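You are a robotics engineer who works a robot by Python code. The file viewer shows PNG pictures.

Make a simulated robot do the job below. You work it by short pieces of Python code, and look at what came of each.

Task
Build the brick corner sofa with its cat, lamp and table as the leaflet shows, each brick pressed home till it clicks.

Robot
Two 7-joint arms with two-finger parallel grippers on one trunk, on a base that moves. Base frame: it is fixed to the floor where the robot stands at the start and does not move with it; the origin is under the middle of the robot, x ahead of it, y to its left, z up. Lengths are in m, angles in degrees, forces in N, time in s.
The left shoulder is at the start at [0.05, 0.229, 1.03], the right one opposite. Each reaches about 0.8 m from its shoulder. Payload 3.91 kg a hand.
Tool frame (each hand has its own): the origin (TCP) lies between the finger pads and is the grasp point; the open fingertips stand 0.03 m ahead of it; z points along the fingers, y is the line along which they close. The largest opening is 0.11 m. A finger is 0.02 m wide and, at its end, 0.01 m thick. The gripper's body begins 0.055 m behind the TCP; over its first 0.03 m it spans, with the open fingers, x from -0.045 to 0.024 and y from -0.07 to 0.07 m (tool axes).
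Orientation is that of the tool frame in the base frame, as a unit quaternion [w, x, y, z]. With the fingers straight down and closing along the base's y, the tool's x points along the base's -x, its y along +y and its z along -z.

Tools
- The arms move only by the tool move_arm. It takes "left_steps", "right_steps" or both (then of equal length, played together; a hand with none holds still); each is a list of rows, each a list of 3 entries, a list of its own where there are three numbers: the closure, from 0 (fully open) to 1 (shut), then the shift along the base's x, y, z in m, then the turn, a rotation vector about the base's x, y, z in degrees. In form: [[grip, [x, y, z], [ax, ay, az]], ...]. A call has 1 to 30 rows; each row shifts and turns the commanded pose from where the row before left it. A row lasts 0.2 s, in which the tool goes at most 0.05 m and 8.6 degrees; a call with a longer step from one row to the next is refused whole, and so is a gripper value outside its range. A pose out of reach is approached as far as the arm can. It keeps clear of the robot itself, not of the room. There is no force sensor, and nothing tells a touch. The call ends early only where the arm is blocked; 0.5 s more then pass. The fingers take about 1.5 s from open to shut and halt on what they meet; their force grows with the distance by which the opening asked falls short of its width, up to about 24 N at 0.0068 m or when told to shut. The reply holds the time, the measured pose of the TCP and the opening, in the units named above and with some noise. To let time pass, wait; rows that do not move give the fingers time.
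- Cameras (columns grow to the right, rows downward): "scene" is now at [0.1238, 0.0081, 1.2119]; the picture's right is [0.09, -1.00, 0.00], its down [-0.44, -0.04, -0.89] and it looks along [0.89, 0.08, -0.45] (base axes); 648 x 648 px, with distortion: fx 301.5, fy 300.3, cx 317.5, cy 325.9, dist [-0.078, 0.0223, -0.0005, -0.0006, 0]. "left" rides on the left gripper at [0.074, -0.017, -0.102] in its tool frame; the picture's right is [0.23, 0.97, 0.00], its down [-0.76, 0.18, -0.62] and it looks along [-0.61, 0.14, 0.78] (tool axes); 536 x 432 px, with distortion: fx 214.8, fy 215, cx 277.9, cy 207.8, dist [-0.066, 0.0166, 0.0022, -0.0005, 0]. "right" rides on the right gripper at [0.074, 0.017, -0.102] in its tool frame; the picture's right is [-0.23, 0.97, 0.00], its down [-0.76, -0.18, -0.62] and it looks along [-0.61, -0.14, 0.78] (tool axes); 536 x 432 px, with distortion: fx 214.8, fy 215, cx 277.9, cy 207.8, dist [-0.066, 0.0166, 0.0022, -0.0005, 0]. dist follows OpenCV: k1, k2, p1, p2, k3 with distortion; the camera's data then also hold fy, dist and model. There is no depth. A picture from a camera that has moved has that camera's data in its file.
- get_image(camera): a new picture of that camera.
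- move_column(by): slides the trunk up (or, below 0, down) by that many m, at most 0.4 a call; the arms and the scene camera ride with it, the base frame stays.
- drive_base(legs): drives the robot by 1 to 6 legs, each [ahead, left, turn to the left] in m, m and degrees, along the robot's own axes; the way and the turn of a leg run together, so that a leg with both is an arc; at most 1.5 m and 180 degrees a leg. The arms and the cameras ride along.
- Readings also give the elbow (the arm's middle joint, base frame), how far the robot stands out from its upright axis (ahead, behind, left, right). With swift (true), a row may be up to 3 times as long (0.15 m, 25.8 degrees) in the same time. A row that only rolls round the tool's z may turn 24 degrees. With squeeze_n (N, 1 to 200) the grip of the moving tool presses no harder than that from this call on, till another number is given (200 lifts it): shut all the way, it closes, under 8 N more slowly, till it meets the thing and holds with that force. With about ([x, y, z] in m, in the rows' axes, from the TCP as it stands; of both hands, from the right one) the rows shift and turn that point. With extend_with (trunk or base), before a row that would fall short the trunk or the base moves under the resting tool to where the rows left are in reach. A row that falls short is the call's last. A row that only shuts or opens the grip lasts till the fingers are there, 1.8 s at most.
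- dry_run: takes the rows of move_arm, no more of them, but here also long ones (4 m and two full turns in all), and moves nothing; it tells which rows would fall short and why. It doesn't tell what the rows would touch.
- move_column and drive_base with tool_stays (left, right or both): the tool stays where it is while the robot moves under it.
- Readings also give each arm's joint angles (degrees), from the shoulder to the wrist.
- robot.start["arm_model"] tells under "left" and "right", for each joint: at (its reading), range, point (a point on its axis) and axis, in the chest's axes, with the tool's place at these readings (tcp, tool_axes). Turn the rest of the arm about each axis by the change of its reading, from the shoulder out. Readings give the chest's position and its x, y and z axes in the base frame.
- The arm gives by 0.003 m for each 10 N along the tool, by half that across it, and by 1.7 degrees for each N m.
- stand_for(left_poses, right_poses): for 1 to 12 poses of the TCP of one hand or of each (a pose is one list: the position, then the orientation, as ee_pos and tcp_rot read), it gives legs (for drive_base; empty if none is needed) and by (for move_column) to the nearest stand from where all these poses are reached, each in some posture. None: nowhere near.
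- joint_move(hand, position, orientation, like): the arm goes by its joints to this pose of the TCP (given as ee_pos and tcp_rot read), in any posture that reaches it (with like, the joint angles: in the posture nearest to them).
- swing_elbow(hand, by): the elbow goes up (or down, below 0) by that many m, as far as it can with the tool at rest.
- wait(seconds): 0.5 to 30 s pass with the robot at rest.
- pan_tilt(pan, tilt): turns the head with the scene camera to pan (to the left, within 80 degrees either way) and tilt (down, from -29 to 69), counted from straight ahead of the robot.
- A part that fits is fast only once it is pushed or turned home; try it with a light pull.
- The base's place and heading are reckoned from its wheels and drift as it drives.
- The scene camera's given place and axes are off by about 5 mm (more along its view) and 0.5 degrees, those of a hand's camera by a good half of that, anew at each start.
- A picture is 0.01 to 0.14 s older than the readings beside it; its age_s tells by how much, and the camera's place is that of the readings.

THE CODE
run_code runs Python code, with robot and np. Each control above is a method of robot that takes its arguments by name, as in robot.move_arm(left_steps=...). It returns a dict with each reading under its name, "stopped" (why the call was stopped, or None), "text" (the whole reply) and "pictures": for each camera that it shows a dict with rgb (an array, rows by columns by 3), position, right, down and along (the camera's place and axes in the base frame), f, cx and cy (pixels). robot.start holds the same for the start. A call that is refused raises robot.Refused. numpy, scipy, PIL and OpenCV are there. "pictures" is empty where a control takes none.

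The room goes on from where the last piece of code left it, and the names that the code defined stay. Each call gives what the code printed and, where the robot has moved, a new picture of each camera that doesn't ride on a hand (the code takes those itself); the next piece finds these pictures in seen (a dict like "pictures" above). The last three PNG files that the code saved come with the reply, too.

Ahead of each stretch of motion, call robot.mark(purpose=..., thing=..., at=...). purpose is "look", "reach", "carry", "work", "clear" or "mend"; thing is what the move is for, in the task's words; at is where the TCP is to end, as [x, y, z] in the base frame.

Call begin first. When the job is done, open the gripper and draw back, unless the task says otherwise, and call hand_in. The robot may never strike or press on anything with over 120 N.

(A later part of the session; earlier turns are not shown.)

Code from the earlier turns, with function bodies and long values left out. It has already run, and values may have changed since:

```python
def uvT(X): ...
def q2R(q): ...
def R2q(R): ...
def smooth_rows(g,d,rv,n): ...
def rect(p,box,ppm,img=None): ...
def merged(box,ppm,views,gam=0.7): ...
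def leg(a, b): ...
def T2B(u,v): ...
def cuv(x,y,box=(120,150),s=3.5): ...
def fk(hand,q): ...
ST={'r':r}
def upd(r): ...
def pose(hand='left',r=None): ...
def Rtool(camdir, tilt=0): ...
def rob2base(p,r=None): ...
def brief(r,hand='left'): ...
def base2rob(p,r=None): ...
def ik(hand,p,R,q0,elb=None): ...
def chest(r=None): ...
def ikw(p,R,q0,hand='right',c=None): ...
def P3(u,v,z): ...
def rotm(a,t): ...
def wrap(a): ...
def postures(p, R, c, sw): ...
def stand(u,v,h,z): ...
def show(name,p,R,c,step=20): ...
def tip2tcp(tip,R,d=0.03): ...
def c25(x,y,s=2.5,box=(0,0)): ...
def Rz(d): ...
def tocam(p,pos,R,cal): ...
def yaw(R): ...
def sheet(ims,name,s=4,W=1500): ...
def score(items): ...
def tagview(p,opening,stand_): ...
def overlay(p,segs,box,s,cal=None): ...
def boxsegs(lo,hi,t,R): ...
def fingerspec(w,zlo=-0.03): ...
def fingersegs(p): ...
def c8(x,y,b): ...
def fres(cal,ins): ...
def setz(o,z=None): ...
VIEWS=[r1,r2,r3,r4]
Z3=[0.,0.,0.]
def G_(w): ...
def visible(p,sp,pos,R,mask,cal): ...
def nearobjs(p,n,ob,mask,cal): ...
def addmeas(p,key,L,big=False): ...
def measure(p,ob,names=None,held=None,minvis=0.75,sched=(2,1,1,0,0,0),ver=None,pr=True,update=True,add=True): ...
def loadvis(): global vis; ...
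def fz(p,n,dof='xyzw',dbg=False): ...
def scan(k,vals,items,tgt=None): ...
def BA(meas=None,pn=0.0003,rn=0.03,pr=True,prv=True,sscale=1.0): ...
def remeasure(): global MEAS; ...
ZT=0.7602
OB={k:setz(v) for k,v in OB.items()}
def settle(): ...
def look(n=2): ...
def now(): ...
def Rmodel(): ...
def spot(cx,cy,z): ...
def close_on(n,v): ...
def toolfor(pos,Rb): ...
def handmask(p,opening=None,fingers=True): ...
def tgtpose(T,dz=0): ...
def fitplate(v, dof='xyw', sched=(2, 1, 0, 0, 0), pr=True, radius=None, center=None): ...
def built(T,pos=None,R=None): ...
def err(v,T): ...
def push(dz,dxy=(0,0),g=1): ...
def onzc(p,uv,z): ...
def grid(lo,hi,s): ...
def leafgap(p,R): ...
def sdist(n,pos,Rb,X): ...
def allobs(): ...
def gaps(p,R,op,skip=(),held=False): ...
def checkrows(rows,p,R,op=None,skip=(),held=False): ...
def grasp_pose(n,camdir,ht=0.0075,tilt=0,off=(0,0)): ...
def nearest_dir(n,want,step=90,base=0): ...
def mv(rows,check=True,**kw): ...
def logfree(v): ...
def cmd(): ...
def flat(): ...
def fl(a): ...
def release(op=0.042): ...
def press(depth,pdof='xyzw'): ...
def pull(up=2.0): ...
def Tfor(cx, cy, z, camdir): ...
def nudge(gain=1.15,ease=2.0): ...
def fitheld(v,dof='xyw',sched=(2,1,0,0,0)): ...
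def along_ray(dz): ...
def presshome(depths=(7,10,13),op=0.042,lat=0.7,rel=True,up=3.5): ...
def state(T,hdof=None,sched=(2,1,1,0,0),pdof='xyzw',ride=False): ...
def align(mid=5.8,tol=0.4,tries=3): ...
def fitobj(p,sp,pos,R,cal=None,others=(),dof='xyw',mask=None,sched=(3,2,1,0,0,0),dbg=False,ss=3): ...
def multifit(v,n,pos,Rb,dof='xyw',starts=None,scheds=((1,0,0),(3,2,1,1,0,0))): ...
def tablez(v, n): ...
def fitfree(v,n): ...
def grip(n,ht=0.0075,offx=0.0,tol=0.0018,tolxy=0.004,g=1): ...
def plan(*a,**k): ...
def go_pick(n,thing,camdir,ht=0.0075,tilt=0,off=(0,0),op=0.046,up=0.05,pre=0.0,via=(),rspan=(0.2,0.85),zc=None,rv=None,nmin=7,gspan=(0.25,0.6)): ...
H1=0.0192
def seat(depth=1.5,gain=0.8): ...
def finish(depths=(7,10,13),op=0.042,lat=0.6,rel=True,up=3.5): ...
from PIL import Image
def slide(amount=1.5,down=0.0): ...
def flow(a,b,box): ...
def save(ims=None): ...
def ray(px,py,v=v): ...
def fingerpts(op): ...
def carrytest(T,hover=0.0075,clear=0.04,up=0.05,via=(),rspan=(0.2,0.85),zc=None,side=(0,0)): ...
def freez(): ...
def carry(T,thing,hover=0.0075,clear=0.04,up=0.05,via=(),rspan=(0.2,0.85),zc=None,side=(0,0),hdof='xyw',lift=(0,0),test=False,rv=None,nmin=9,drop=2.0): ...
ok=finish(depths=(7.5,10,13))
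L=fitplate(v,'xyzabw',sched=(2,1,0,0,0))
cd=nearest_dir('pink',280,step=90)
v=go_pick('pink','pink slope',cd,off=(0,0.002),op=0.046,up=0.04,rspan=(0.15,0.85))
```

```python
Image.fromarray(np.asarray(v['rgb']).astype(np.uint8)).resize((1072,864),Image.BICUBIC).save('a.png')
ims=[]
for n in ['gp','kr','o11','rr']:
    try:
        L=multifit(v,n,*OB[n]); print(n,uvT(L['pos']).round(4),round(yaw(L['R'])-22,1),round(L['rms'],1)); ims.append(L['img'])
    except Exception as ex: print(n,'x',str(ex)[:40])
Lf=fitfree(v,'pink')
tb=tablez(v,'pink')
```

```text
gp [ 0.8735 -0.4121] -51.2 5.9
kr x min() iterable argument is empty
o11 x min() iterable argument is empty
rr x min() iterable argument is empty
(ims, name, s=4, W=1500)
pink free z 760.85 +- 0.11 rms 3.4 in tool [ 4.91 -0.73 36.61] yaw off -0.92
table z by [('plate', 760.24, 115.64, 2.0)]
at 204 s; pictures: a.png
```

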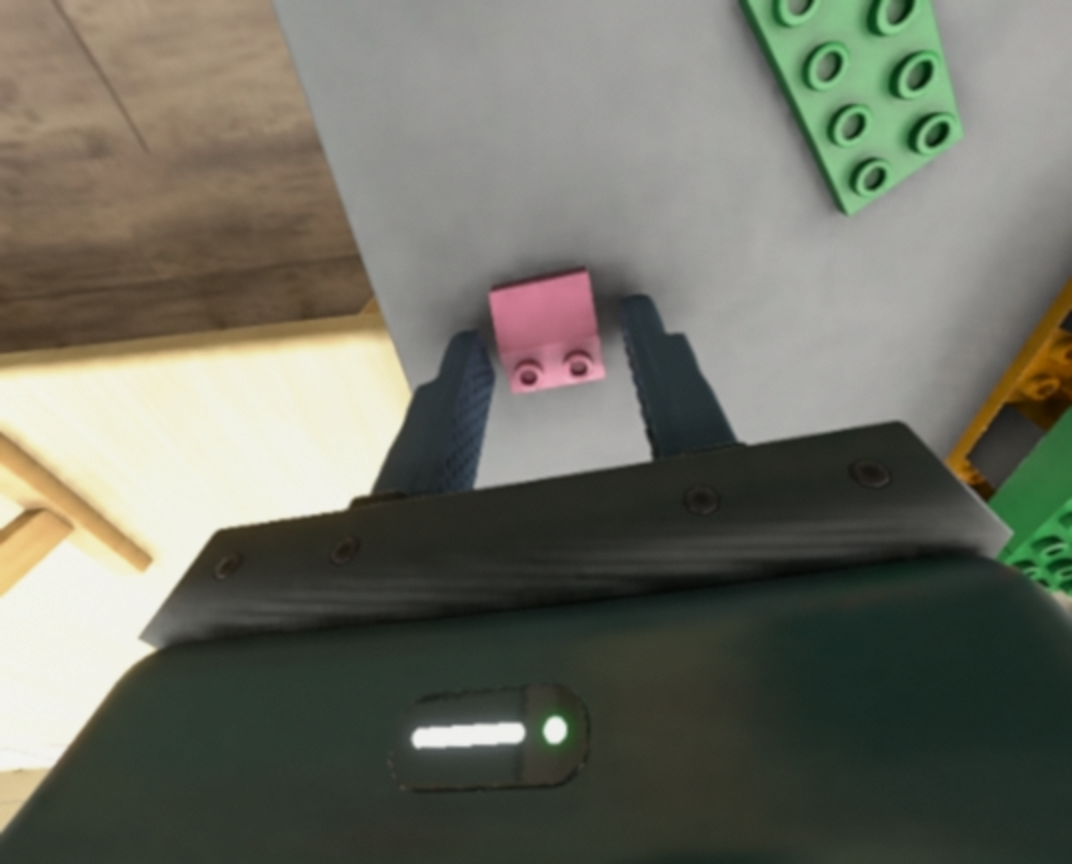

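```python
OB['gp']=(P3(0.874,-0.4125,ZT),Rz(22-51.2))
grip('pink',offx=-0.003)
T=Tfor(3,3,H1,270); print(T); assert T[3]==90
carry(T,'pink slope',side=(0.003,0),clear=0.042,rspan=(0.3,0.75))
freez(); save()
```

```text
pink free z 760.84 +- 0.1 rms 3.4 in tool [ 4.91 -0.73 36.61] yaw off -0.93
table z by [('plate', 760.24, 115.64, 2.0)]
table z used 760.84
opening 0.0306
held [ 4.9   0.   36.61]
(3, 3, 0.0192, 90)
camdir -88.9 fingers at target [(1.3, 'g26'), (2.8, 'l24b'), (4.1, 'l22')] opened [(1.3, 'g26'), (2.8, 'l24b'), (8.4, 'l22')] leaflet (0.014409094449136559, 4)
rows 11 least gap (0.3, 'ws', 9) leaflet [ 0.017  4.    10.   ]
Traceback (most recent call last):
  File "code120", line 4, in <module>
    carry(T,'pink slope',side=(0.003,0),clear=0.042,rspan=(0.3,0.75))
    ~~~~~^^^^^^^^^^^^^^^^^^^^^^^^^^^^^^^^^^^^^^^^^^^^^^^^^^^^^^^^^^^^
  File "code115", line 5, in carry
    try: checkrows(rows,p,R,op=ST['r']['right_opening']+0.001,held=True)
         ~~~~~~~~~^^^^^^^^^^^^^^^^^^^^^^^^^^^^^^^^^^^^^^^^^^^^^^^^^^^^^^
  File "code52", line 39, in checkrows
    if min(worst)[0]<1.0 or min(lg)[0]<0.008: raise RuntimeError('too close: %s'%worst)
                                              ^^^^^^^^^^^^^^^^^^^^^^^^^^^^^^^^^^^^^^^^^
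RuntimeError: too close: [(5.7, 'table', 0), (10.6, 'table', 0), (25.3, 'table', 1), (40.0, 'table', 1), (53.7, 'table', 2), (67.5, 'table', 2), (67.5, 'table', 3), (67.5, 'table', 3), (67.5, 'table', 4), (62.1, 'g24a', 4), (46.4, 'g24a', 5), (32.7, 'g24a', 5), (22.5, 'g24a', 6), (19.0, 'g24a', 6), (19.0, 'g24a', 7), (19.0, 'g24a', 7), (18.4, 'ws', 8), (19.8, 'ws', 8), (9.8, 'ws', 9), (0.3, 'ws', 9), (0.3, 'ws', 10), (0.3, 'ws', 10)]
at 205 s; pictures: scene
```

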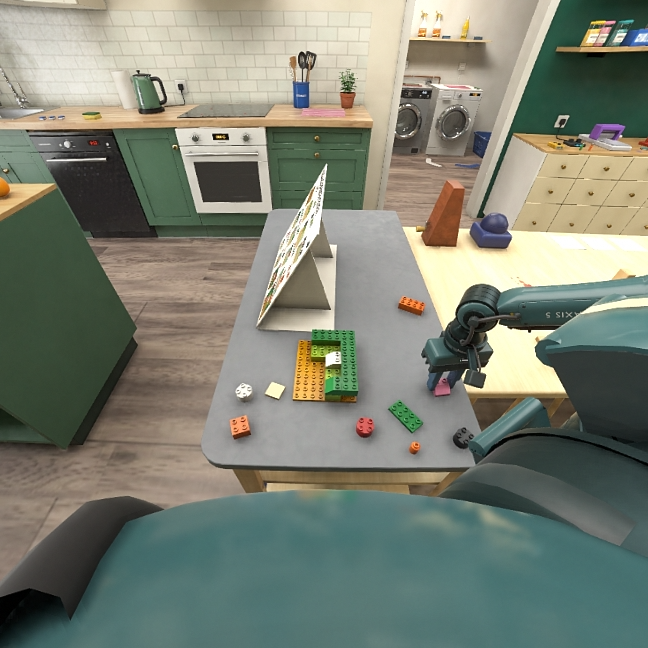

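```python
carry(T,'pink slope',side=(0.003,-0.002),clear=0.042,rspan=(0.3,0.75),drop=1.5)
freez(); save()
```

```text
camdir -88.9 fingers at target [(1.3, 'g26'), (2.8, 'l24b'), (4.1, 'l22')] opened [(1.3, 'g26'), (2.8, 'l24b'), (8.4, 'l22')] leaflet (0.014409094449136559, 4)
rows 11 least gap (2.2, 'ws', 10) leaflet [ 0.017  4.    10.   ]
t 207.3 uv [ 0.6952 -0.2729] z 0.8302 camdir -66.84 zax [ 0.0044 -0.0005 -1.    ] open 0.0306 q [86.4, 48.8, -110.0, 93.7, -94.1, 67.9, -101.8] elb [ 0.9618 -0.344 ] 1.1378
plate [ 714.89 -308.38] z 760.92 yaw 90.85 up [-0. -0.] rms 5.8 sd [0.01 0.01 0.01 0.01]
held pink [ 5.   -0.05 36.61] change [ 0.1  -0.05  0.  ] rot [ 0.   -0.   -0.29] rms 4.0 sd [0.03 0.02 0.11]
brick - target (model X,Y,Z mm) [ 3.17 -2.94  7.81] rot [ 0.22 -0.07  0.17]
   reported z 830.92 deflection 1.02
   meas-cmd [-2.84  0.47  0.9  -0.02 -0.22  0.09]
held pink [ 4.92 -0.09 36.76] change [-0.08 -0.03  0.15] rot [ 0.   -0.   -0.01] rms 4.0 sd [0.03 0.1  0.17 0.11]
brick - target (model X,Y,Z mm) [ 3.1  -2.9   7.66] rot [ 0.22 -0.07  0.16]
at 207 s; pictures: scene, im0.png, im1.png
```

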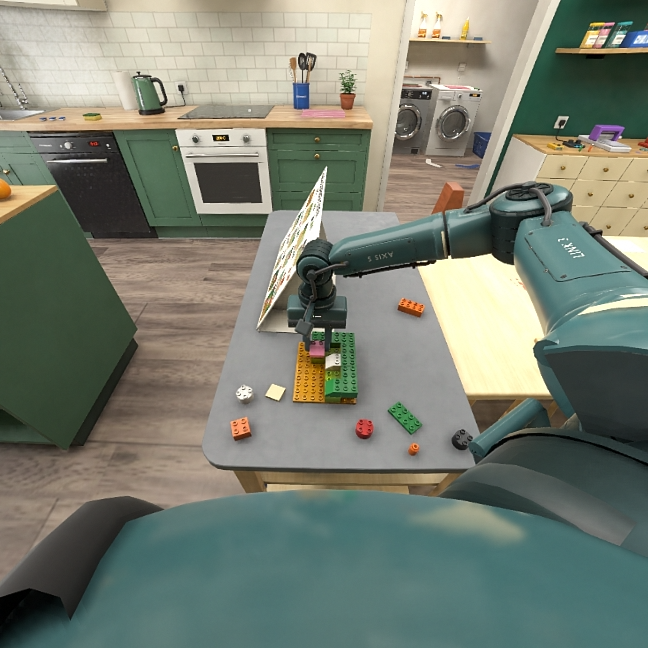

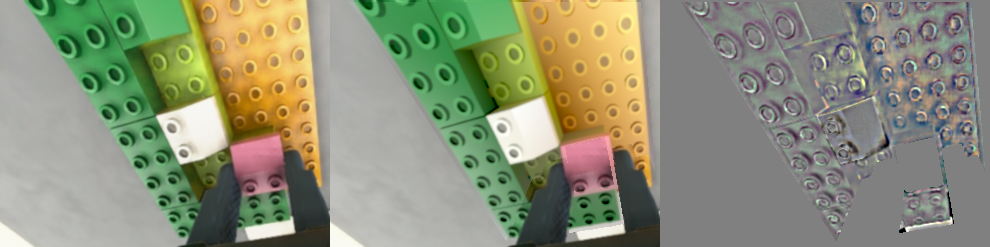

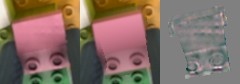

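```python
ok=finish(depths=(7.5,10,13)); print(ok)
```

```text
plate [ 714.85 -308.14] z 760.24 yaw 90.81 up [-0. -0.] rms 5.7 sd [0.01 0.01 0.01 0.01]
brick - target (model X,Y,Z mm) [-0.09  0.46  5.13] rot [ 0.11 -0.18  0.21]
   reported z 827.55 deflection -0.44
   cmd [-2.67  2.79] -2.01 got [-3.26  3.39 -2.69]
plate [ 713.6  -308.32] z 761.12 yaw 90.84 up [-0. -0.] rms 5.8 sd [0.01 0.01 0.01 0.01]
brick - target (model X,Y,Z mm) [-0.05  0.11  3.25] rot [0.04 0.1  0.01]
   reported z 826.58 deflection 2.22
   seat cmd [ 0.07 -0.37] got [ 0.04 -0.35 -1.88] chest [0.9846, -0.482, 1.157]
plate [ 713.7  -306.99] z 760.31 yaw 90.85 up [-0. -0.] rms 5.7 sd [0.01 0.01 0.01 0.01]
held pink [ 5.   -0.05 36.58] change [ 0.   -0.   -0.03] rot [0. 0. 0.] rms 3.9 sd [0.04]
brick - target (model X,Y,Z mm) [-0.12  0.15 -0.11] rot [ 0.2  -0.09 -0.06]
   reported z 822.38 deflection 7.03
plate [ 715.7  -307.67] z 763.6 yaw 91.04 up [ 0.0029 -0.0001] rms 5.5 sd [0.01 0.01 0.01 0.02 0.01 0.01]
held pink [ 5.   -0.05 36.56] change [ 0.   -0.   -0.05] rot [0. 0. 0.] rms 3.7 sd [0.04]
brick - target (model X,Y,Z mm) [-0.11  0.16 -0.23] rot [ 0.26 -0.1  -0.07]
   reported z 825.64 deflection -0.72
hand rose 3.26
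HOLDS
plate [ 714.91 -308.34] z 760.36 yaw 91.26 up [0. 0.] rms 9.7 sd [0.01 0.01 0.02 0.01]
True
at 211 s; pictures: scene
```

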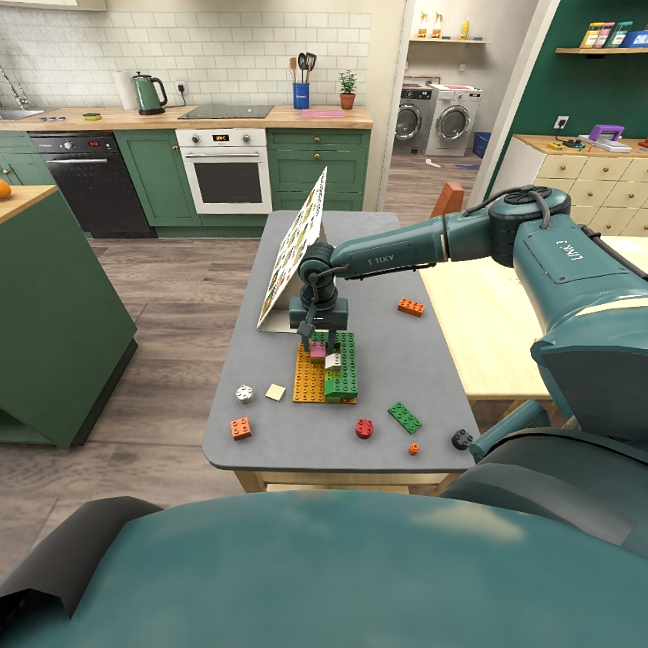

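```python
cd=nearest_dir('gp',129,step=180); print(cd-22)
v=go_pick('gp','green plate',cd,ht=0.0013,off=(0.0105,0),op=0.046,up=0.04,pre=0.006,rspan=(0.15,0.88)); save()
Lf=fitfree(v,'gp'); tb=tablez(v,'gp')
Image.fromarray(np.asarray(v['rgb']).astype(np.uint8)).resize((1072,864),Image.BICUBIC).save('a.png')
```

```text
128.8
fingers at grasp [(1.3, 'table'), (28.2, 'o11'), (36.7, 'rr')] leaflet (0.20068231170381848, 1)
rows 25 least gap (1.1, 'g26', 0) leaflet [0.014 4.    1.   ]
t 216.3 uv [ 0.8798 -0.4201] z 0.7979 camdir 150.71 zax [-0.0035 -0.0053 -1.    ] open 0.046 q [74.4, 87.4, -114.8, 132.6, -120.3, 61.7, 47.4] elb [ 1.1403 -0.4528] 1.135
landed [-0.23 -0.53  7.32]
   meas-cmd [-2.74  0.69  1.3  -0.14  0.21 -0.02]
gp moved by [ 1.5 -0.7] -0.0 rms 3.2
gp free z 761.96 +- 0.13 rms 2.9 in tool [ 9.69  1.66 36.87] yaw off -0.07
table z by [('rr', 762.43, 0.1, 4.9)]
at 216 s; pictures: scene, im0.png, a.png
```

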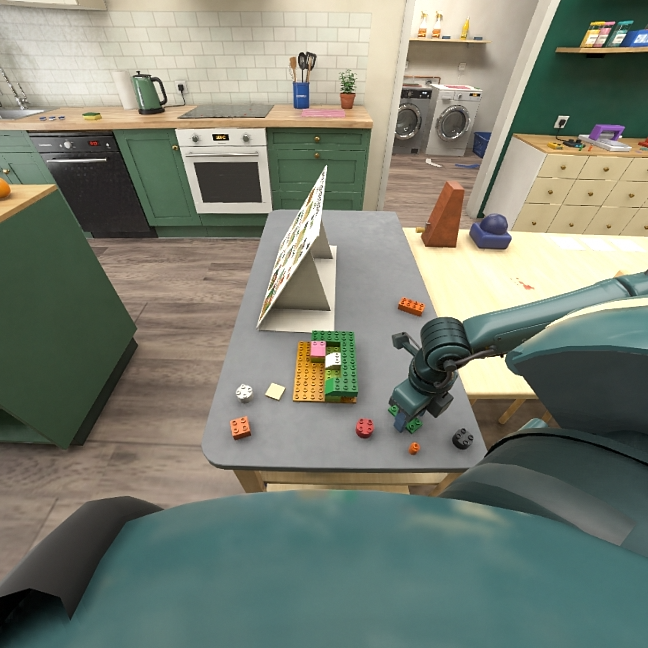

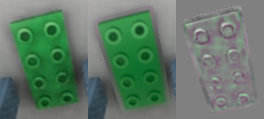

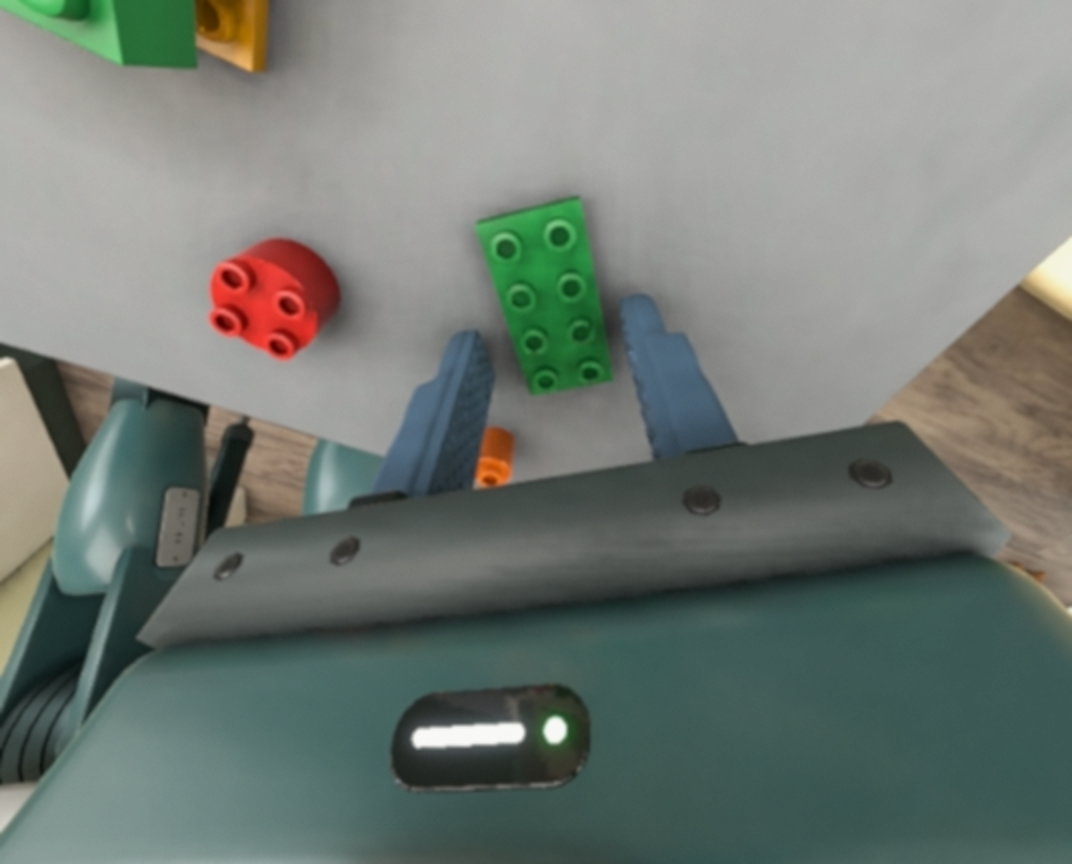

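```python
L=multifit(v,'rr',OB['rr'][0]+[0,0,0.002],OB['rr'][1]); print('rr',uvT(L['pos']),yaw(L['R'])-22,L['rms'])
grip('gp',ht=0.0013,offx=-0.0105)
T=Tfor(2,7,2*H1,90); print(T)
rows=carry(T,'green plate',side=(0,0),clear=0.03,up=0.05,rspan=(0.2,0.8),test=True)
```

```text
rr [ 0.7935 -0.4433] -6.603993532110708 4.893094445841532
gp free z 761.96 +- 0.13 rms 2.9 in tool [ 9.69  1.66 36.87] yaw off -0.07
table z by [('rr', 762.43, 0.1, 4.9)]
table z used 762.24
trim [ 1.4  1.1 -5.3]
gp free z 760.89 +- 0.11 rms 2.8 in tool [ 9.88 -0.25 31.09] yaw off -0.15
table z by [('rr', 760.8, 0.09, 4.9)]
table z used 760.84
opening 0.0311
held [ 9.87  0.   31.14]
(2, 7, 0.0384, 0)
camdir 91.3 fingers at target [(1.0, 'g24a'), (1.1, 'g26'), (12.4, 'ws')] opened [(1.2, 'g26'), (5.4, 'g24a'), (12.4, 'ws')] leaflet (0.03963170743023288, 4)
rows 9 least gap (3.7, 'g24a', 8) leaflet [0.039 4.    8.   ]
[(10.7, 'table'), (32.6, 'o11'), (63.8, 'o11'), (49.0, 'g24b'), (33.8, 'g24b'), (26.4, 'g24a'), (26.2, 'g24a'), (13.6, 'g24a'), (3.7, 'g24a')]
every row is in reach
at 218 s; pictures: scene
```

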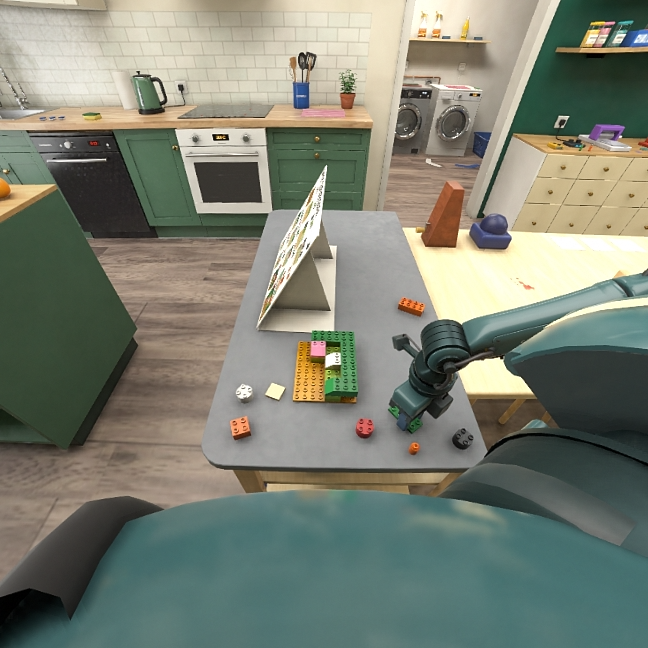

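```python
OB['rr']=(P3(0.7935,-0.4438,ZT),Rz(22-6.6))
carry(T,'green plate',side=(0,0),clear=0.03,up=0.05,rspan=(0.2,0.8))
freez(); save()
```

```text
camdir 91.3 fingers at target [(1.0, 'g24a'), (1.1, 'g26'), (12.4, 'ws')] opened [(1.2, 'g26'), (5.4, 'g24a'), (12.4, 'ws')] leaflet (0.03963170743023288, 4)
rows 9 least gap (3.7, 'g24a', 8) leaflet [0.039 4.    8.   ]
t 219.7 uv [ 0.7606 -0.2678] z 0.8437 camdir 113.16 zax [-0.015   0.0027 -0.9999] open 0.031 q [81.1, 62.4, -100.7, 101.4, -98.2, 71.8, 72.7] elb [ 1.0335 -0.3686] 1.1246
plate [ 714.46 -306.95] z 760.64 yaw 91.05 up [ 0. -0.] rms 4.7 sd [0.02 0.02 0.04 0.01]
held gp [10.12 -0.04 31.14] change [ 0.26 -0.04  0.  ] rot [ 0.    0.   -0.34] rms 2.8 sd [0.03 0.02 0.06]
brick - target (model X,Y,Z mm) [ 0.  -1.5  7.7] rot [-0.53  0.52 -0.13]
   reported z 844.16 deflection 0.55
   meas-cmd [-4.12  1.3   0.61  0.22  0.73 -0.09]
held gp [10.03 -0.08 31.37] change [-0.09 -0.04  0.23] rot [-0.   -0.   -0.01] rms 2.8 sd [0.03 0.05 0.1  0.06]
brick - target (model X,Y,Z mm) [ 0.09 -1.55  7.47] rot [-0.53  0.52 -0.14]
at 220 s; pictures: scene, im0.png, im1.png
```

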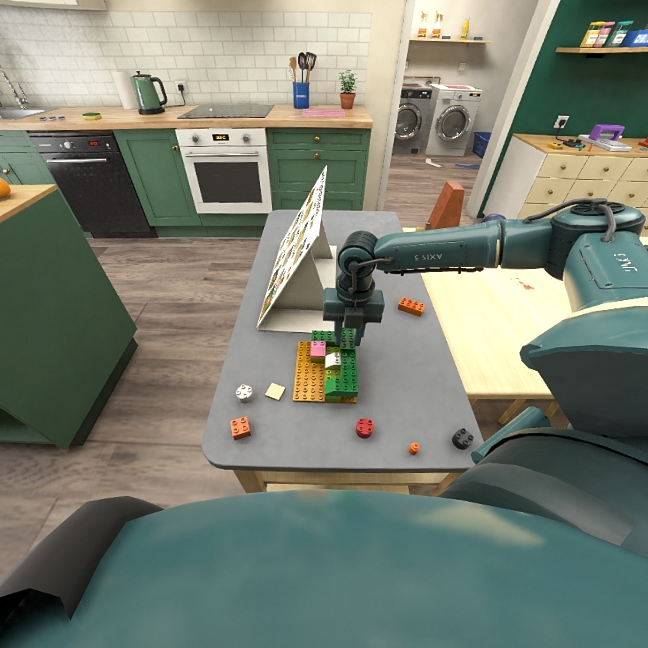

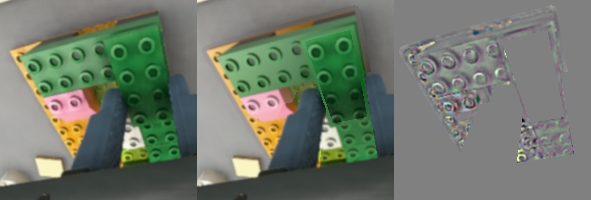

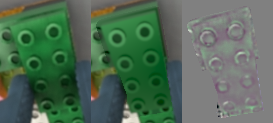

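```python
keep=ST['held']; keepP=OB['plate']
e6,w6=state(T,hdof='xyzabw',pdof='xyzabw',sched=(1,0,0,0))
ST['held']=keep; OB['plate']=keepP; flat()
e,w=state(T)
```

```text
plate [ 714.44 -306.91] z 760.63 yaw 91.02 up [ 0.0008 -0.0007] rms 5.1 sd [0.03 0.03 0.04 0.02 0.02 0.02]
held gp [ 9.75 -0.2  31.89] change [-0.37 -0.16  0.75] rot [-0.5   0.07  0.03] rms 3.0 sd [0.04 0.1  0.2  0.17 0.28 0.06]
brick - target (model X,Y,Z mm) [ 0.33 -1.7   6.93] rot [-0.77  0.03 -0.08]
   reported z 844.16 deflection 0.45
plate [ 714.46 -306.94] z 760.69 yaw 91.04 up [ 0. -0.] rms 5.7 sd [0.02 0.02 0.04 0.01]
brick - target (model X,Y,Z mm) [ 0.   -1.52  7.65] rot [-0.53  0.52 -0.11]
   reported z 844.16 deflection 0.45
at 220 s; pictures: none, as the robot has not moved
```

```python
robot.mark(purpose='work',thing=ST['thing'],at=fl(tgtpose(ST['T'])[0]))
align(tol=1.3,tries=1)
e,w=seat()
```

```text
plate [ 714.09 -306.68] z 760.8 yaw 91.04 up [ 0. -0.] rms 5.3 sd [0.02 0.02 0.04 0.01]
brick - target (model X,Y,Z mm) [-0.12  0.58  6.06] rot [ 0.03 -0.03 -0.1 ]
   reported z 842.79 deflection 0.87
   cmd [-0.    1.37] -1.85 got [-0.12  2.1  -1.58]
plate [ 715.37 -306.69] z 759.95 yaw 91.02 up [-0. -0.] rms 4.9 sd [0.02 0.02 0.04 0.01]
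brick - target (model X,Y,Z mm) [ 0.5  -0.41  4.5 ] rot [ 0.01  0.26 -0.11]
   reported z 840.32 deflection 2.97
   seat cmd [ 0.09 -0.46] got [ 0.62 -1.   -1.56] chest [0.9842, -0.481, 1.1538]
at 221 s; pictures: scene
```

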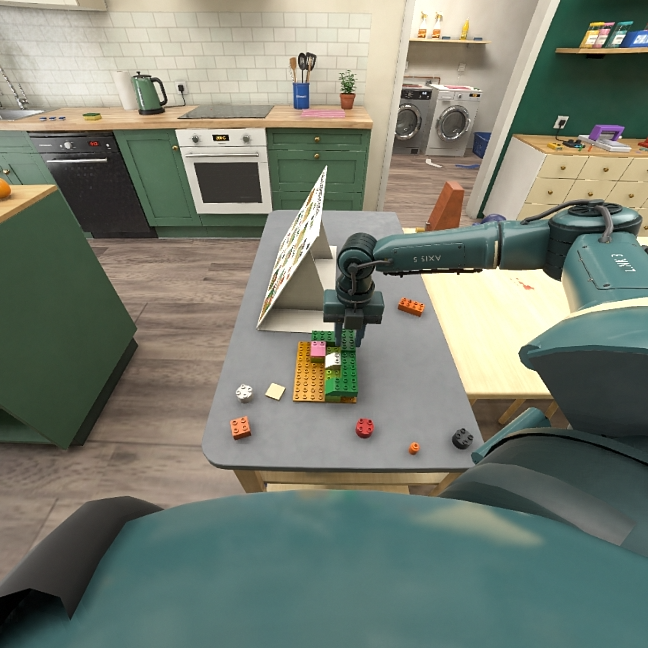

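```python
e,w=slide(1.5)
```

```text
plate [ 715.43 -306.57] z 760.07 yaw 91.03 up [-0. -0.] rms 4.4 sd [0.02 0.02 0.04 0.01]
brick - target (model X,Y,Z mm) [ 0.48 -0.47  4.41] rot [-0.04  0.16 -0.07]
   reported z 840.37 deflection 3.02
   slide cmd [-1.16  0.95] got [-0.02 -0.06 -0.09]
at 221 s; pictures: scene
```

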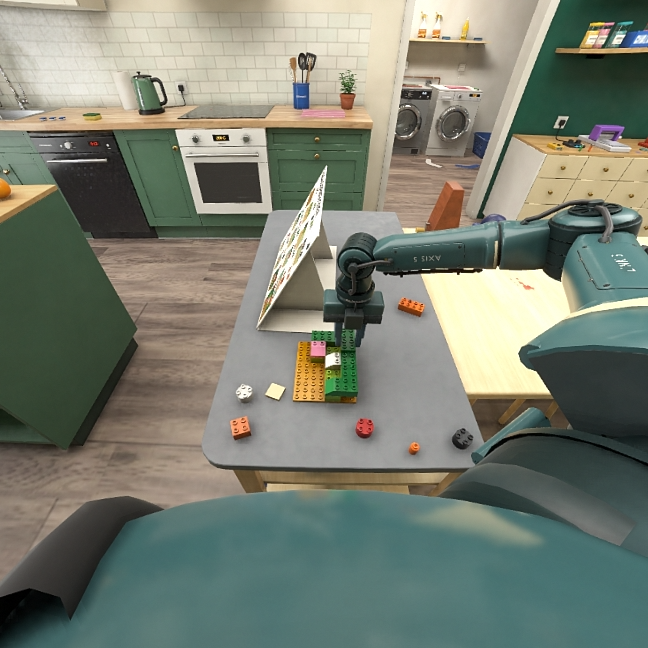

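```python
mv([[1,[0,0,0.0023],Z3]],check=False); e,w=state(ST['T'],hdof='xyw'); freez()
print({k:flow(VIEWS[-2],VIEWS[-1],bx) for k,bx in {'leaf':(20,20,130,110)}.items()})
Image.fromarray(np.asarray(ST['v']['rgb']).astype(np.uint8)).resize((1072,864),Image.BICUBIC).save('a.png')
```

```text
plate [ 715.66 -308.13] z 759.98 yaw 91.04 up [-0. -0.] rms 5.0 sd [0.02 0.02 0.04 0.01]
held gp [10.09 -0.02 31.14] change [-0.03  0.02 -0.  ] rot [-0.   -0.    0.11] rms 2.9 sd [0.03 0.03 0.06]
brick - target (model X,Y,Z mm) [-0.25 -0.08  3.38] rot [ 0.04 -0.12  0.  ]
   reported z 839.3 deflection -0.35
held gp [ 9.96 -0.08 31.49] change [-0.13 -0.06  0.35] rot [-0.   -0.   -0.04] rms 2.9 sd [0.03 0.06 0.13 0.06]
brick - target (model X,Y,Z mm) [-0.11 -0.14  3.03] rot [ 0.04 -0.12 -0.03]
{'leaf': array([-2.4 ,  1.72], dtype=float32)}
at 222 s; pictures: scene, a.png
```

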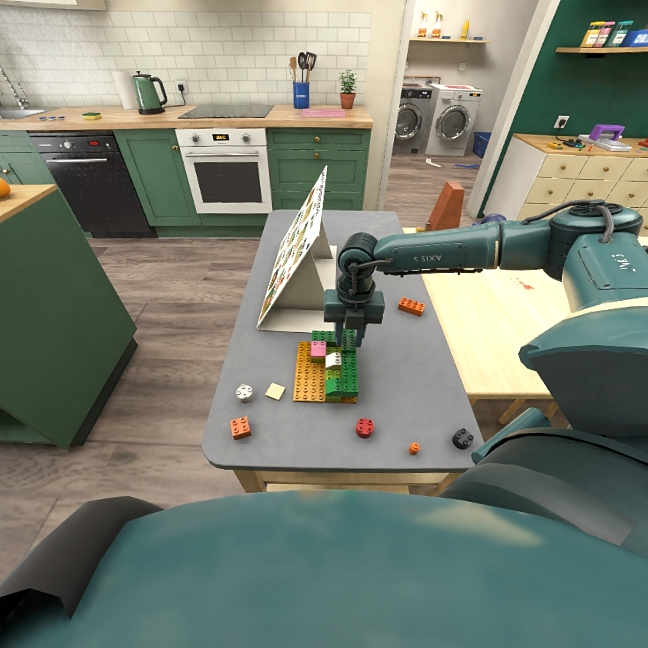

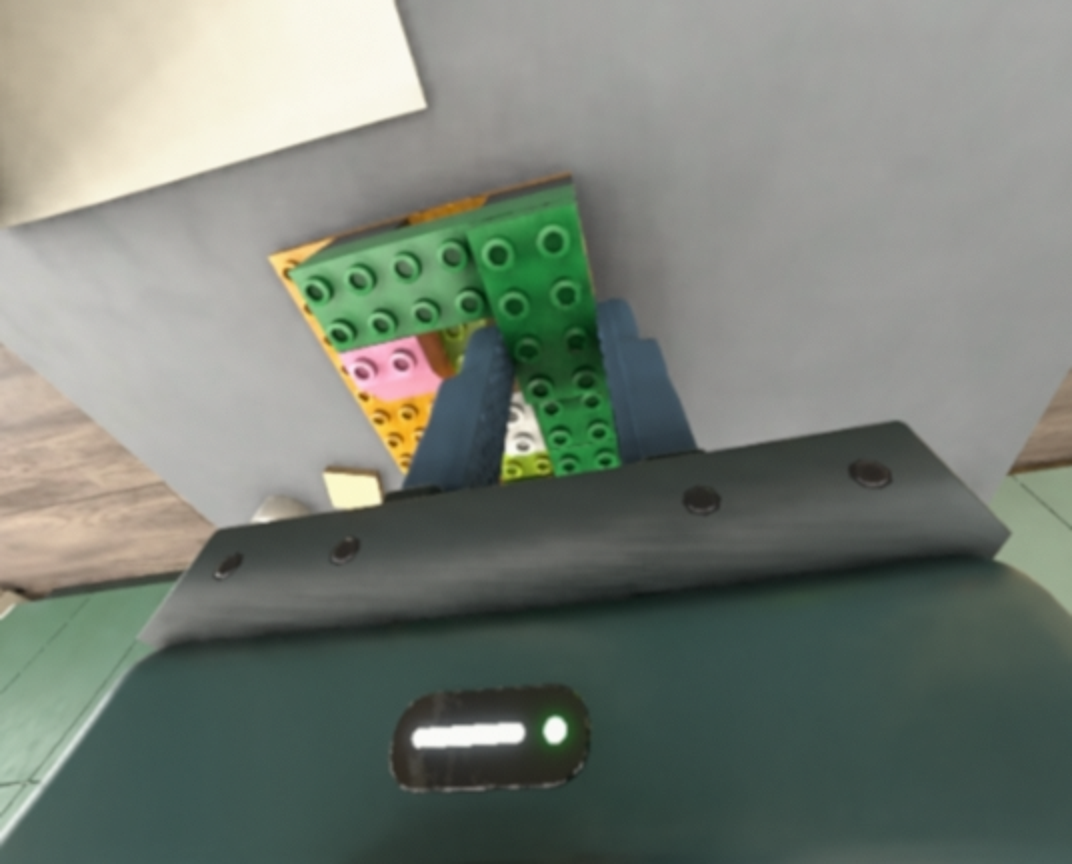

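```python
along_ray(-0.00025)
e,w=press(10)
keep=ST['held']; h,Lh=fitheld(ST['v'],'xyzabw',sched=(1,0,0,0,0,0,0)); ST['held']=h; err(ST['v'],T); ST['held']=keep
save([ST['ims'][0],Lh['img']])
```

```text
brick - target (model X,Y,Z mm) [-0.13 -0.12  3.13] rot [ 0.04 -0.12  0.  ]
plate [ 715.87 -307.85] z 759.04 yaw 91.06 up [-0. -0.] rms 5.5 sd [0.02 0.02 0.04 0.01]
held gp [ 9.98 -0.05 31.06] change [ 0.   -0.   -0.33] rot [0. 0. 0.] rms 3.0 sd [0.06]
brick - target (model X,Y,Z mm) [-0.22 -0.08  0.15] rot [ 0.18  0.31 -0.05]
   reported z 835.31 deflection 9.46
held gp [ 9.47 -0.02 31.86] change [-0.51  0.04  0.47] rot [-0.49 -0.71  0.26] rms 3.0 sd [0.05 0.12 0.23 0.24 0.31 0.07]
brick - target (model X,Y,Z mm) [ 0.28 -0.04 -0.32] rot [ 0.65 -0.42  0.21]
at 223 s; pictures: scene, im0.png, im1.png
```

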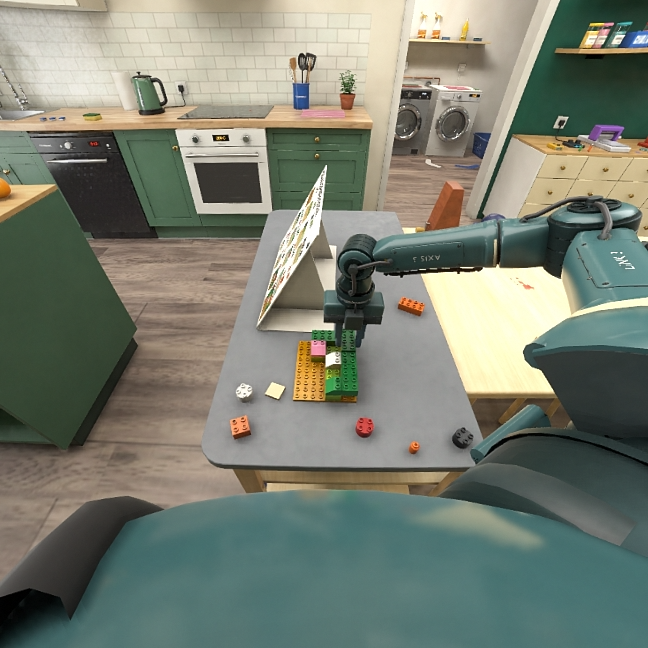

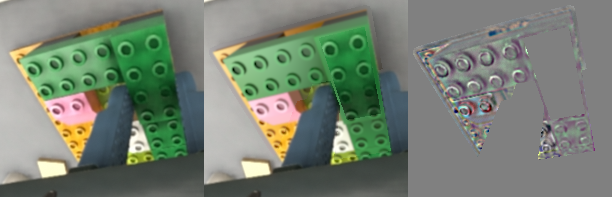

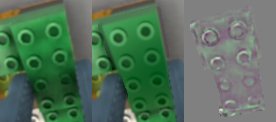

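```python
z0=ST['v']['tcp'][0][2]; e,w=pull(3.5); print('hand rose',(ST['v']['tcp'][0][2]-z0)*1000)
keep=ST['held']; h,Lh=fitheld(ST['v'],'xyzabw',sched=(1,0,0,0,0,0,0)); ST['held']=h; err(ST['v'],T); ST['held']=keep
print({k:flow(VIEWS[-2],VIEWS[-1],bx) for k,bx in {'leaf':(150,10,230,70),'model':(150,125,225,160),'gp':(245,110,290,160)}.items()})
```

```text
plate [ 717.11 -306.78] z 763.78 yaw 91.18 up [-0.0046  0.0045] rms 5.2 sd [0.03 0.03 0.04 0.02 0.02 0.02]
held gp [ 9.98 -0.05 31.03] change [ 0.   -0.   -0.36] rot [0. 0. 0.] rms 2.9 sd [0.06]
brick - target (model X,Y,Z mm) [-0.12 -0.02  0.08] rot [ 0.09  0.37 -0.12]
   reported z 839.85 deflection 0.5
hand rose 4.545896362069923
held gp [ 9.57 -0.05 31.73] change [-0.41  0.    0.34] rot [-0.28 -0.53  0.2 ] rms 2.9 sd [0.05 0.12 0.22 0.24 0.32 0.07]
brick - target (model X,Y,Z mm) [ 0.29 -0.01 -0.27] rot [ 0.47 -0.1   0.08]
{'leaf': array([ 0.1 , -0.18], dtype=float32), 'model': array([-0.07,  0.04], dtype=float32), 'gp': array([-0.03,  0.05], dtype=float32)}
at 223 s; pictures: scene
```

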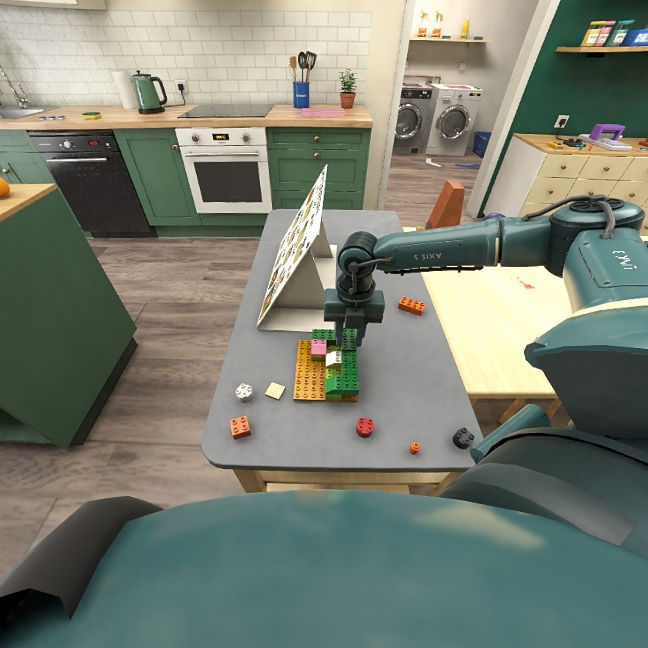

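```python
release(0.042)
OB['o24']=(P3(0.940,-0.089,ZT),Rz(22-21.5))
cd=nearest_dir('o24',158,step=180); print(cd-22)
v=go_pick('o24','orange 2x4 brick',cd,op=0.048,up=0.03,pre=0.020,rspan=(0.25,0.88)); save()
Lf=fitfree(v,'o24')
Image.fromarray(np.asarray(v['rgb']).astype(np.uint8)).resize((1072,864),Image.BICUBIC).save('a.png')
```

```text
plate [ 716.33 -307.66] z 760.31 yaw 91.16 up [-0. -0.] rms 4.2 sd [0.02 0.02 0.03 0.01]
158.5
fingers at grasp [(7.5, 'table')] leaflet (0.1637727858340386, 1)
rows 14 least gap (2.7, 'g26', 0) leaflet [0.038 4.    0.   ]
t 227.3 uv [ 0.9391 -0.09  ] z 0.8165 camdir -179.66 zax [-0.002  -0.01   -0.9999] open 0.0468 q [74.8, 58.0, -96.8, 44.5, -80.8, 70.8, -49.8] elb [ 1.014 -0.364] 1.105
landed [-0.78 -0.43 19.09]
   meas-cmd [-3.45  0.68 -0.75 -0.52  0.19 -0.17]
o24 moved by [-1.9 -0.9] -4.6 rms 5.5
o24 free z 760.29 +- 0.08 rms 5.5 in tool [ 0.47 -0.66 56.51] yaw off -4.58
at 227 s; pictures: scene, im0.png, a.png
```

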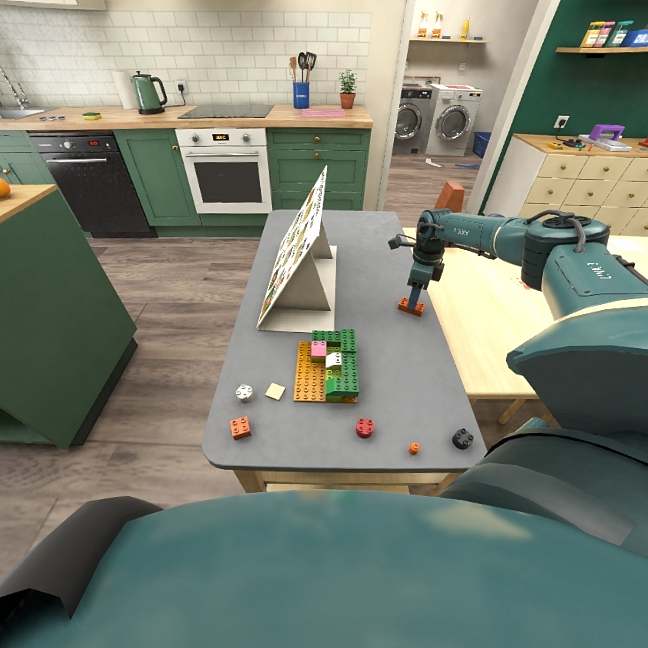

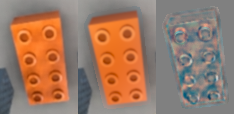

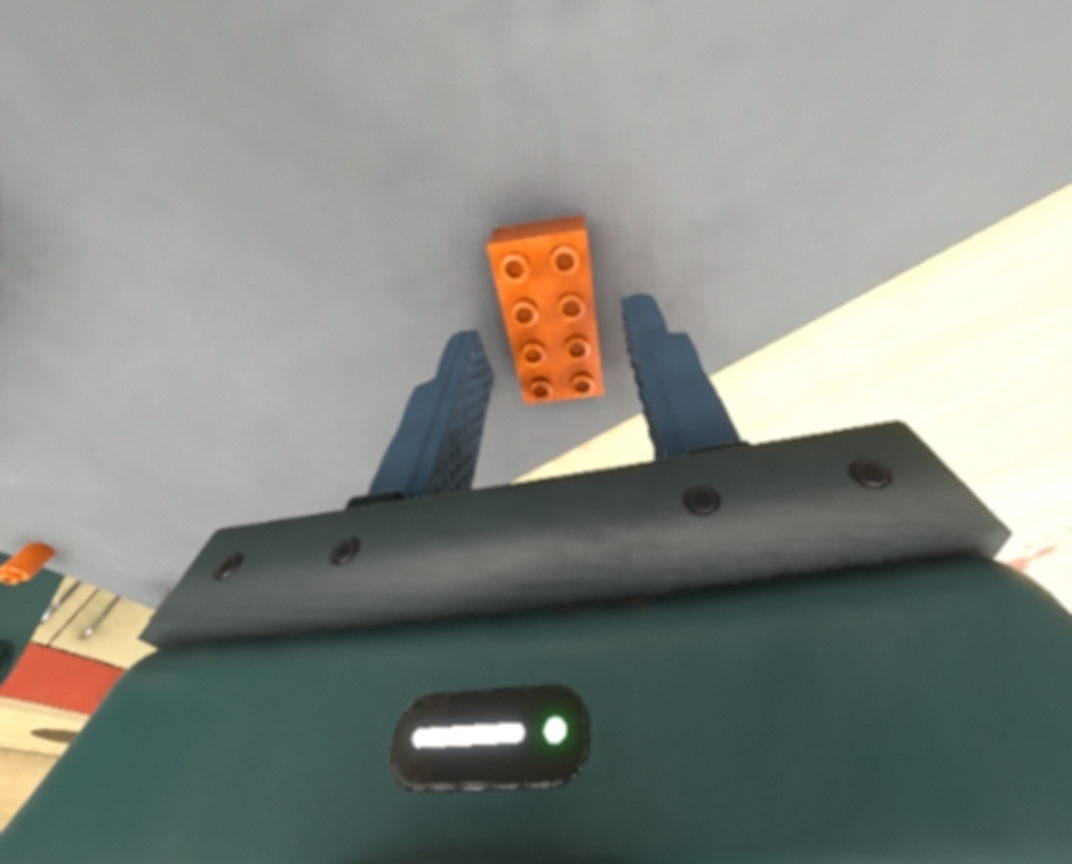

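```python
def descend(n,Lf,ht=0.0075,offx=0.0,k=2,yawfix=True):
    t,R=ST['v']['tcp']; dy=((yaw(Lf['R'])-yaw(R)+45)%90-45) if yawfix else 0
    R2=Rz(dy)*R; xd=R2.as_matrix()[:,0]*[1,1,0]; xd/=np.linalg.norm(xd); want=tip2tcp(Lf['pos']+xd*offx+[0,0,ht],R2); d=want-t
    g=ST['g']; print('descend',(d*1000).round(1),round(dy,1))
    mv([[g,fl(d*[0.7,0.7,0.55]),[0,0,float(dy*0.7)]],[g,fl(d*[0.3,0.3,0.45]),[0,0,float(dy*0.3)]]],check=False)
    v=look(); ST['v']=v; L=multifit(v,n,*OB[n]); OB[n]=(L['pos'],L['R']); return v
descend('o24',Lf)
grip('o24')
T=Tfor(7,7,2*H1,90); print(T)
carry(T,'orange 2x4 brick',clear=0.03,rspan=(0.15,0.85))
freez(); save()
```

```text
descend [ -0.5  -0.9 -19. ] -4.6
o24 free z 759.83 +- 0.06 rms 4.8 in tool [-0.78 -0.98 38.16] yaw off -0.02
table z by []
table z used 759.83
opening 0.0305
held [-0.78  0.   38.16]
(7, 7, 0.0384, 0)
camdir 91.2 fingers at target [(5.3, 'g24b'), (9.5, 'ws'), (9.9, 'g24a')] opened [(9.3, 'g24b'), (9.5, 'ws'), (10.7, 'gs')] leaflet (0.08871497512296656, 1)
rows 12 least gap (3.7, 'g24a', 11) leaflet [0.077 1.    9.   ]
t 231.8 uv [ 0.7648 -0.3366] z 0.8502 camdir 113.26 zax [-0.0016 -0.0061 -1.    ] open 0.0305 q [82.0, 66.0, -102.9, 116.4, -102.1, 73.4, 84.5] elb [ 1.0516 -0.3806] 1.1296
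plate [ 715.83 -307.43] z 760.29 yaw 91.27 up [0. 0.] rms 6.6 sd [0.01 0.01 0.02 0.01]
held o24 [-0.88 -0.05 38.16] change [-0.1  -0.05  0.  ] rot [-0.   -0.   -0.24] rms 6.1 sd [0.03 0.03 0.07]
brick - target (model X,Y,Z mm) [ 0.7  -0.07  6.88] rot [-0.05 -0.32 -0.22]
   reported z 850.13 deflection -0.54
   meas-cmd [-3.1   0.85 -0.38 -0.29  0.05  0.03]
held o24 [-1.05 -0.11 38.53] change [-0.17 -0.07  0.37] rot [ 0. -0. -0.] rms 6.2 sd [0.03 0.07 0.12 0.07]
brick - target (model X,Y,Z mm) [ 0.87 -0.14  6.51] rot [-0.05 -0.32 -0.22]
at 232 s; pictures: scene, im0.png, im1.png
```

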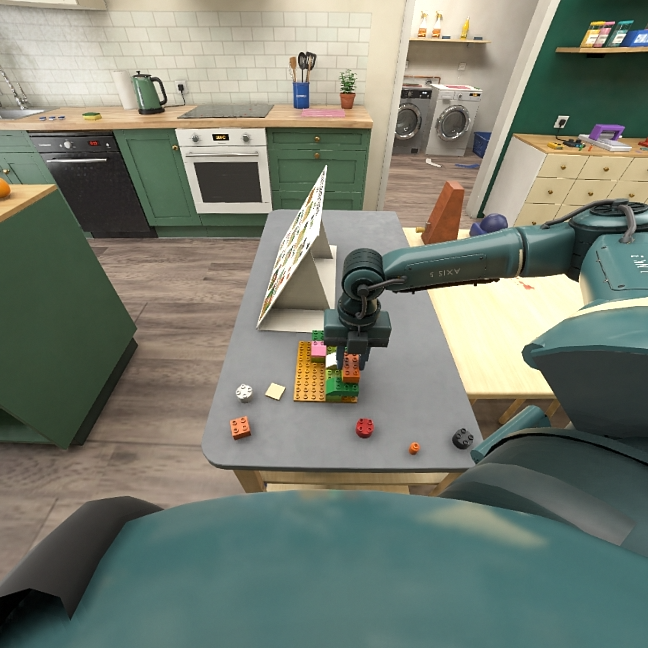

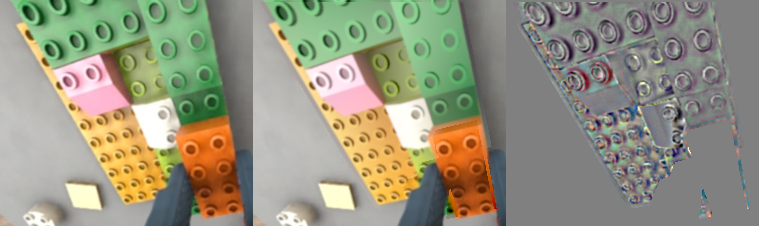

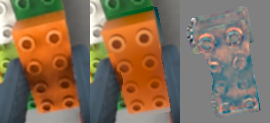

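```python
along_ray(-0.00015)
ok=finish(depths=(10,13)); print(ok)
```

```text
brick - target (model X,Y,Z mm) [ 0.78 -0.09  6.73] rot [-0.05 -0.32 -0.22]
plate [ 716.47 -308.12] z 762.05 yaw 91.29 up [0. 0.] rms 6.7 sd [0.01 0.01 0.02 0.01]
brick - target (model X,Y,Z mm) [-0.04 -0.07  3.77] rot [-0.02 -0.18 -0.13]
   reported z 848.93 deflection 3.53
   seat cmd [-0.63  0.07] got [-0.82  0.03 -2.96] chest [0.9836, -0.4814, 1.1534]
plate [ 716.07 -307.27] z 760.05 yaw 91.27 up [0. 0.] rms 6.4 sd [0.01 0.01 0.02 0.01]
held o24 [-0.96 -0.07 38.28] change [ 0.    0.   -0.03] rot [0. 0. 0.] rms 6.1 sd [0.05]
brick - target (model X,Y,Z mm) [-0.08 -0.15  0.07] rot [-0.02  0.05 -0.09]
   reported z 843.23 deflection 9.34
plate [ 715.69 -308.23] z 763.77 yaw 91.17 up [-0.0062  0.0098] rms 6.9 sd [0.02 0.01 0.02 0.01 0.01 0.01]
held o24 [-0.96 -0.07 38.28] change [-0.    0.   -0.03] rot [0. 0. 0.] rms 6.6 sd [0.05]
brick - target (model X,Y,Z mm) [-0.06 -0.08 -0.07] rot [-0.1   0.14 -0.08]
   reported z 847.25 deflection -0.14
hand rose 4.02
HOLDS
plate [ 715.14 -305.99] z 760.17 yaw 90.93 up [-0. -0.] rms 8.0 sd [0.02 0.01 0.03 0.01]
True
at 234 s; pictures: scene
```

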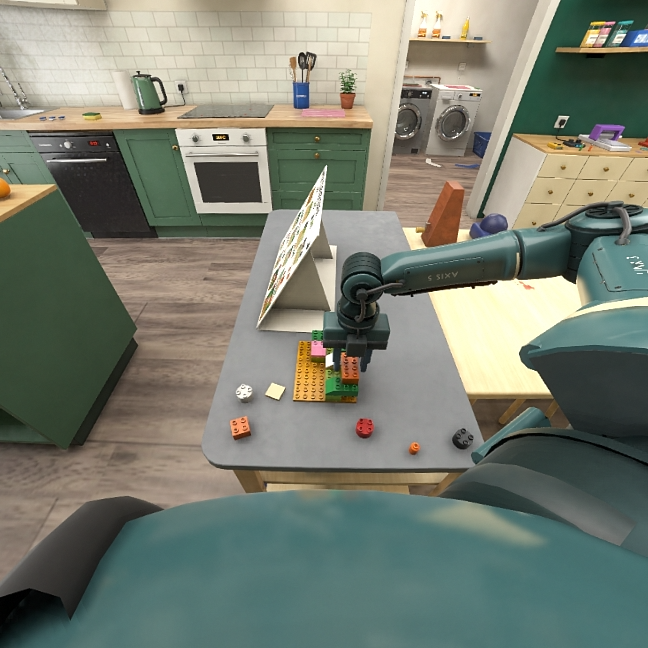

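```python
def dry(tg,Rg,mid=None):
    p,R=cmd(); rv=(Rg*R.inv()).as_rotvec(degrees=True)
    dz=wrap(yaw(Rg)-yaw(R))
    rows=[[0.6,[0,0,0.05],Z3],[0.6,fl(tg-p+[0,0,0.0]),fl(rv) if mid is None else [0,0,float(mid)]],[0.6,[0,0,-0.05],Z3]]
    return robot.dry_run(right_steps=rows)['text'][:400].replace('\n',' | ')
for n,cds in [('o22',[112.5,202.5]),('o11',[90,135,180,225]),('kr',[130,175,220,265]),('wr',[158,248]),('rr',[173.4,263.4]),('tile',[161.4,251.4])]:
    for c in cds:
        tg,Rg=grasp_pose(n,22+c,0.0075); print(n,c,dry(tg,Rg))
```

```text
o22 112.5 every row is in reach
o22 202.5 every row is in reach
o11 90 right hand would fall short: row 2 (row 2: joint 4 at its end (1 is at the shoulder); short by 0.036 m and 0.0 degrees; another posture of the arm reaches the last pose; with extend_with the robot looks for a place from which the rows are in reach)
o11 135 right hand would fall short: row 2 (row 2: joint 4 at its end (1 is at the shoulder); short by 0.036 m and 8.0 degrees; another posture of the arm reaches the last pose; with extend_with the robot looks for a place from which the rows are in reach)
o11 180 right hand would fall short: row 2 (row 2: joint 4 at its end (1 is at the shoulder); short by 0.035 m and 16.0 degrees; another posture of the arm reaches the last pose; with extend_with the robot looks for a place from which the rows are in reach)
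o11 225 right hand would fall short: row 2 (row 2: joint 4 at its end (1 is at the shoulder); short by 0.037 m and 25.0 degrees; another posture of the arm reaches the last pose; with extend_with the robot looks for a place from which the rows are in reach)
kr 130 every row is in reach
kr 175 every row is in reach
kr 220 every row is in reach
kr 265 every row is in reach
wr 158 every row is in reach
wr 248 every row is in reach
rr 173.4 every row is in reach
rr 263.4 every row is in reach
tile 161.4 every row is in reach
tile 251.4 every row is in reach
at 234 s; pictures: scene
```

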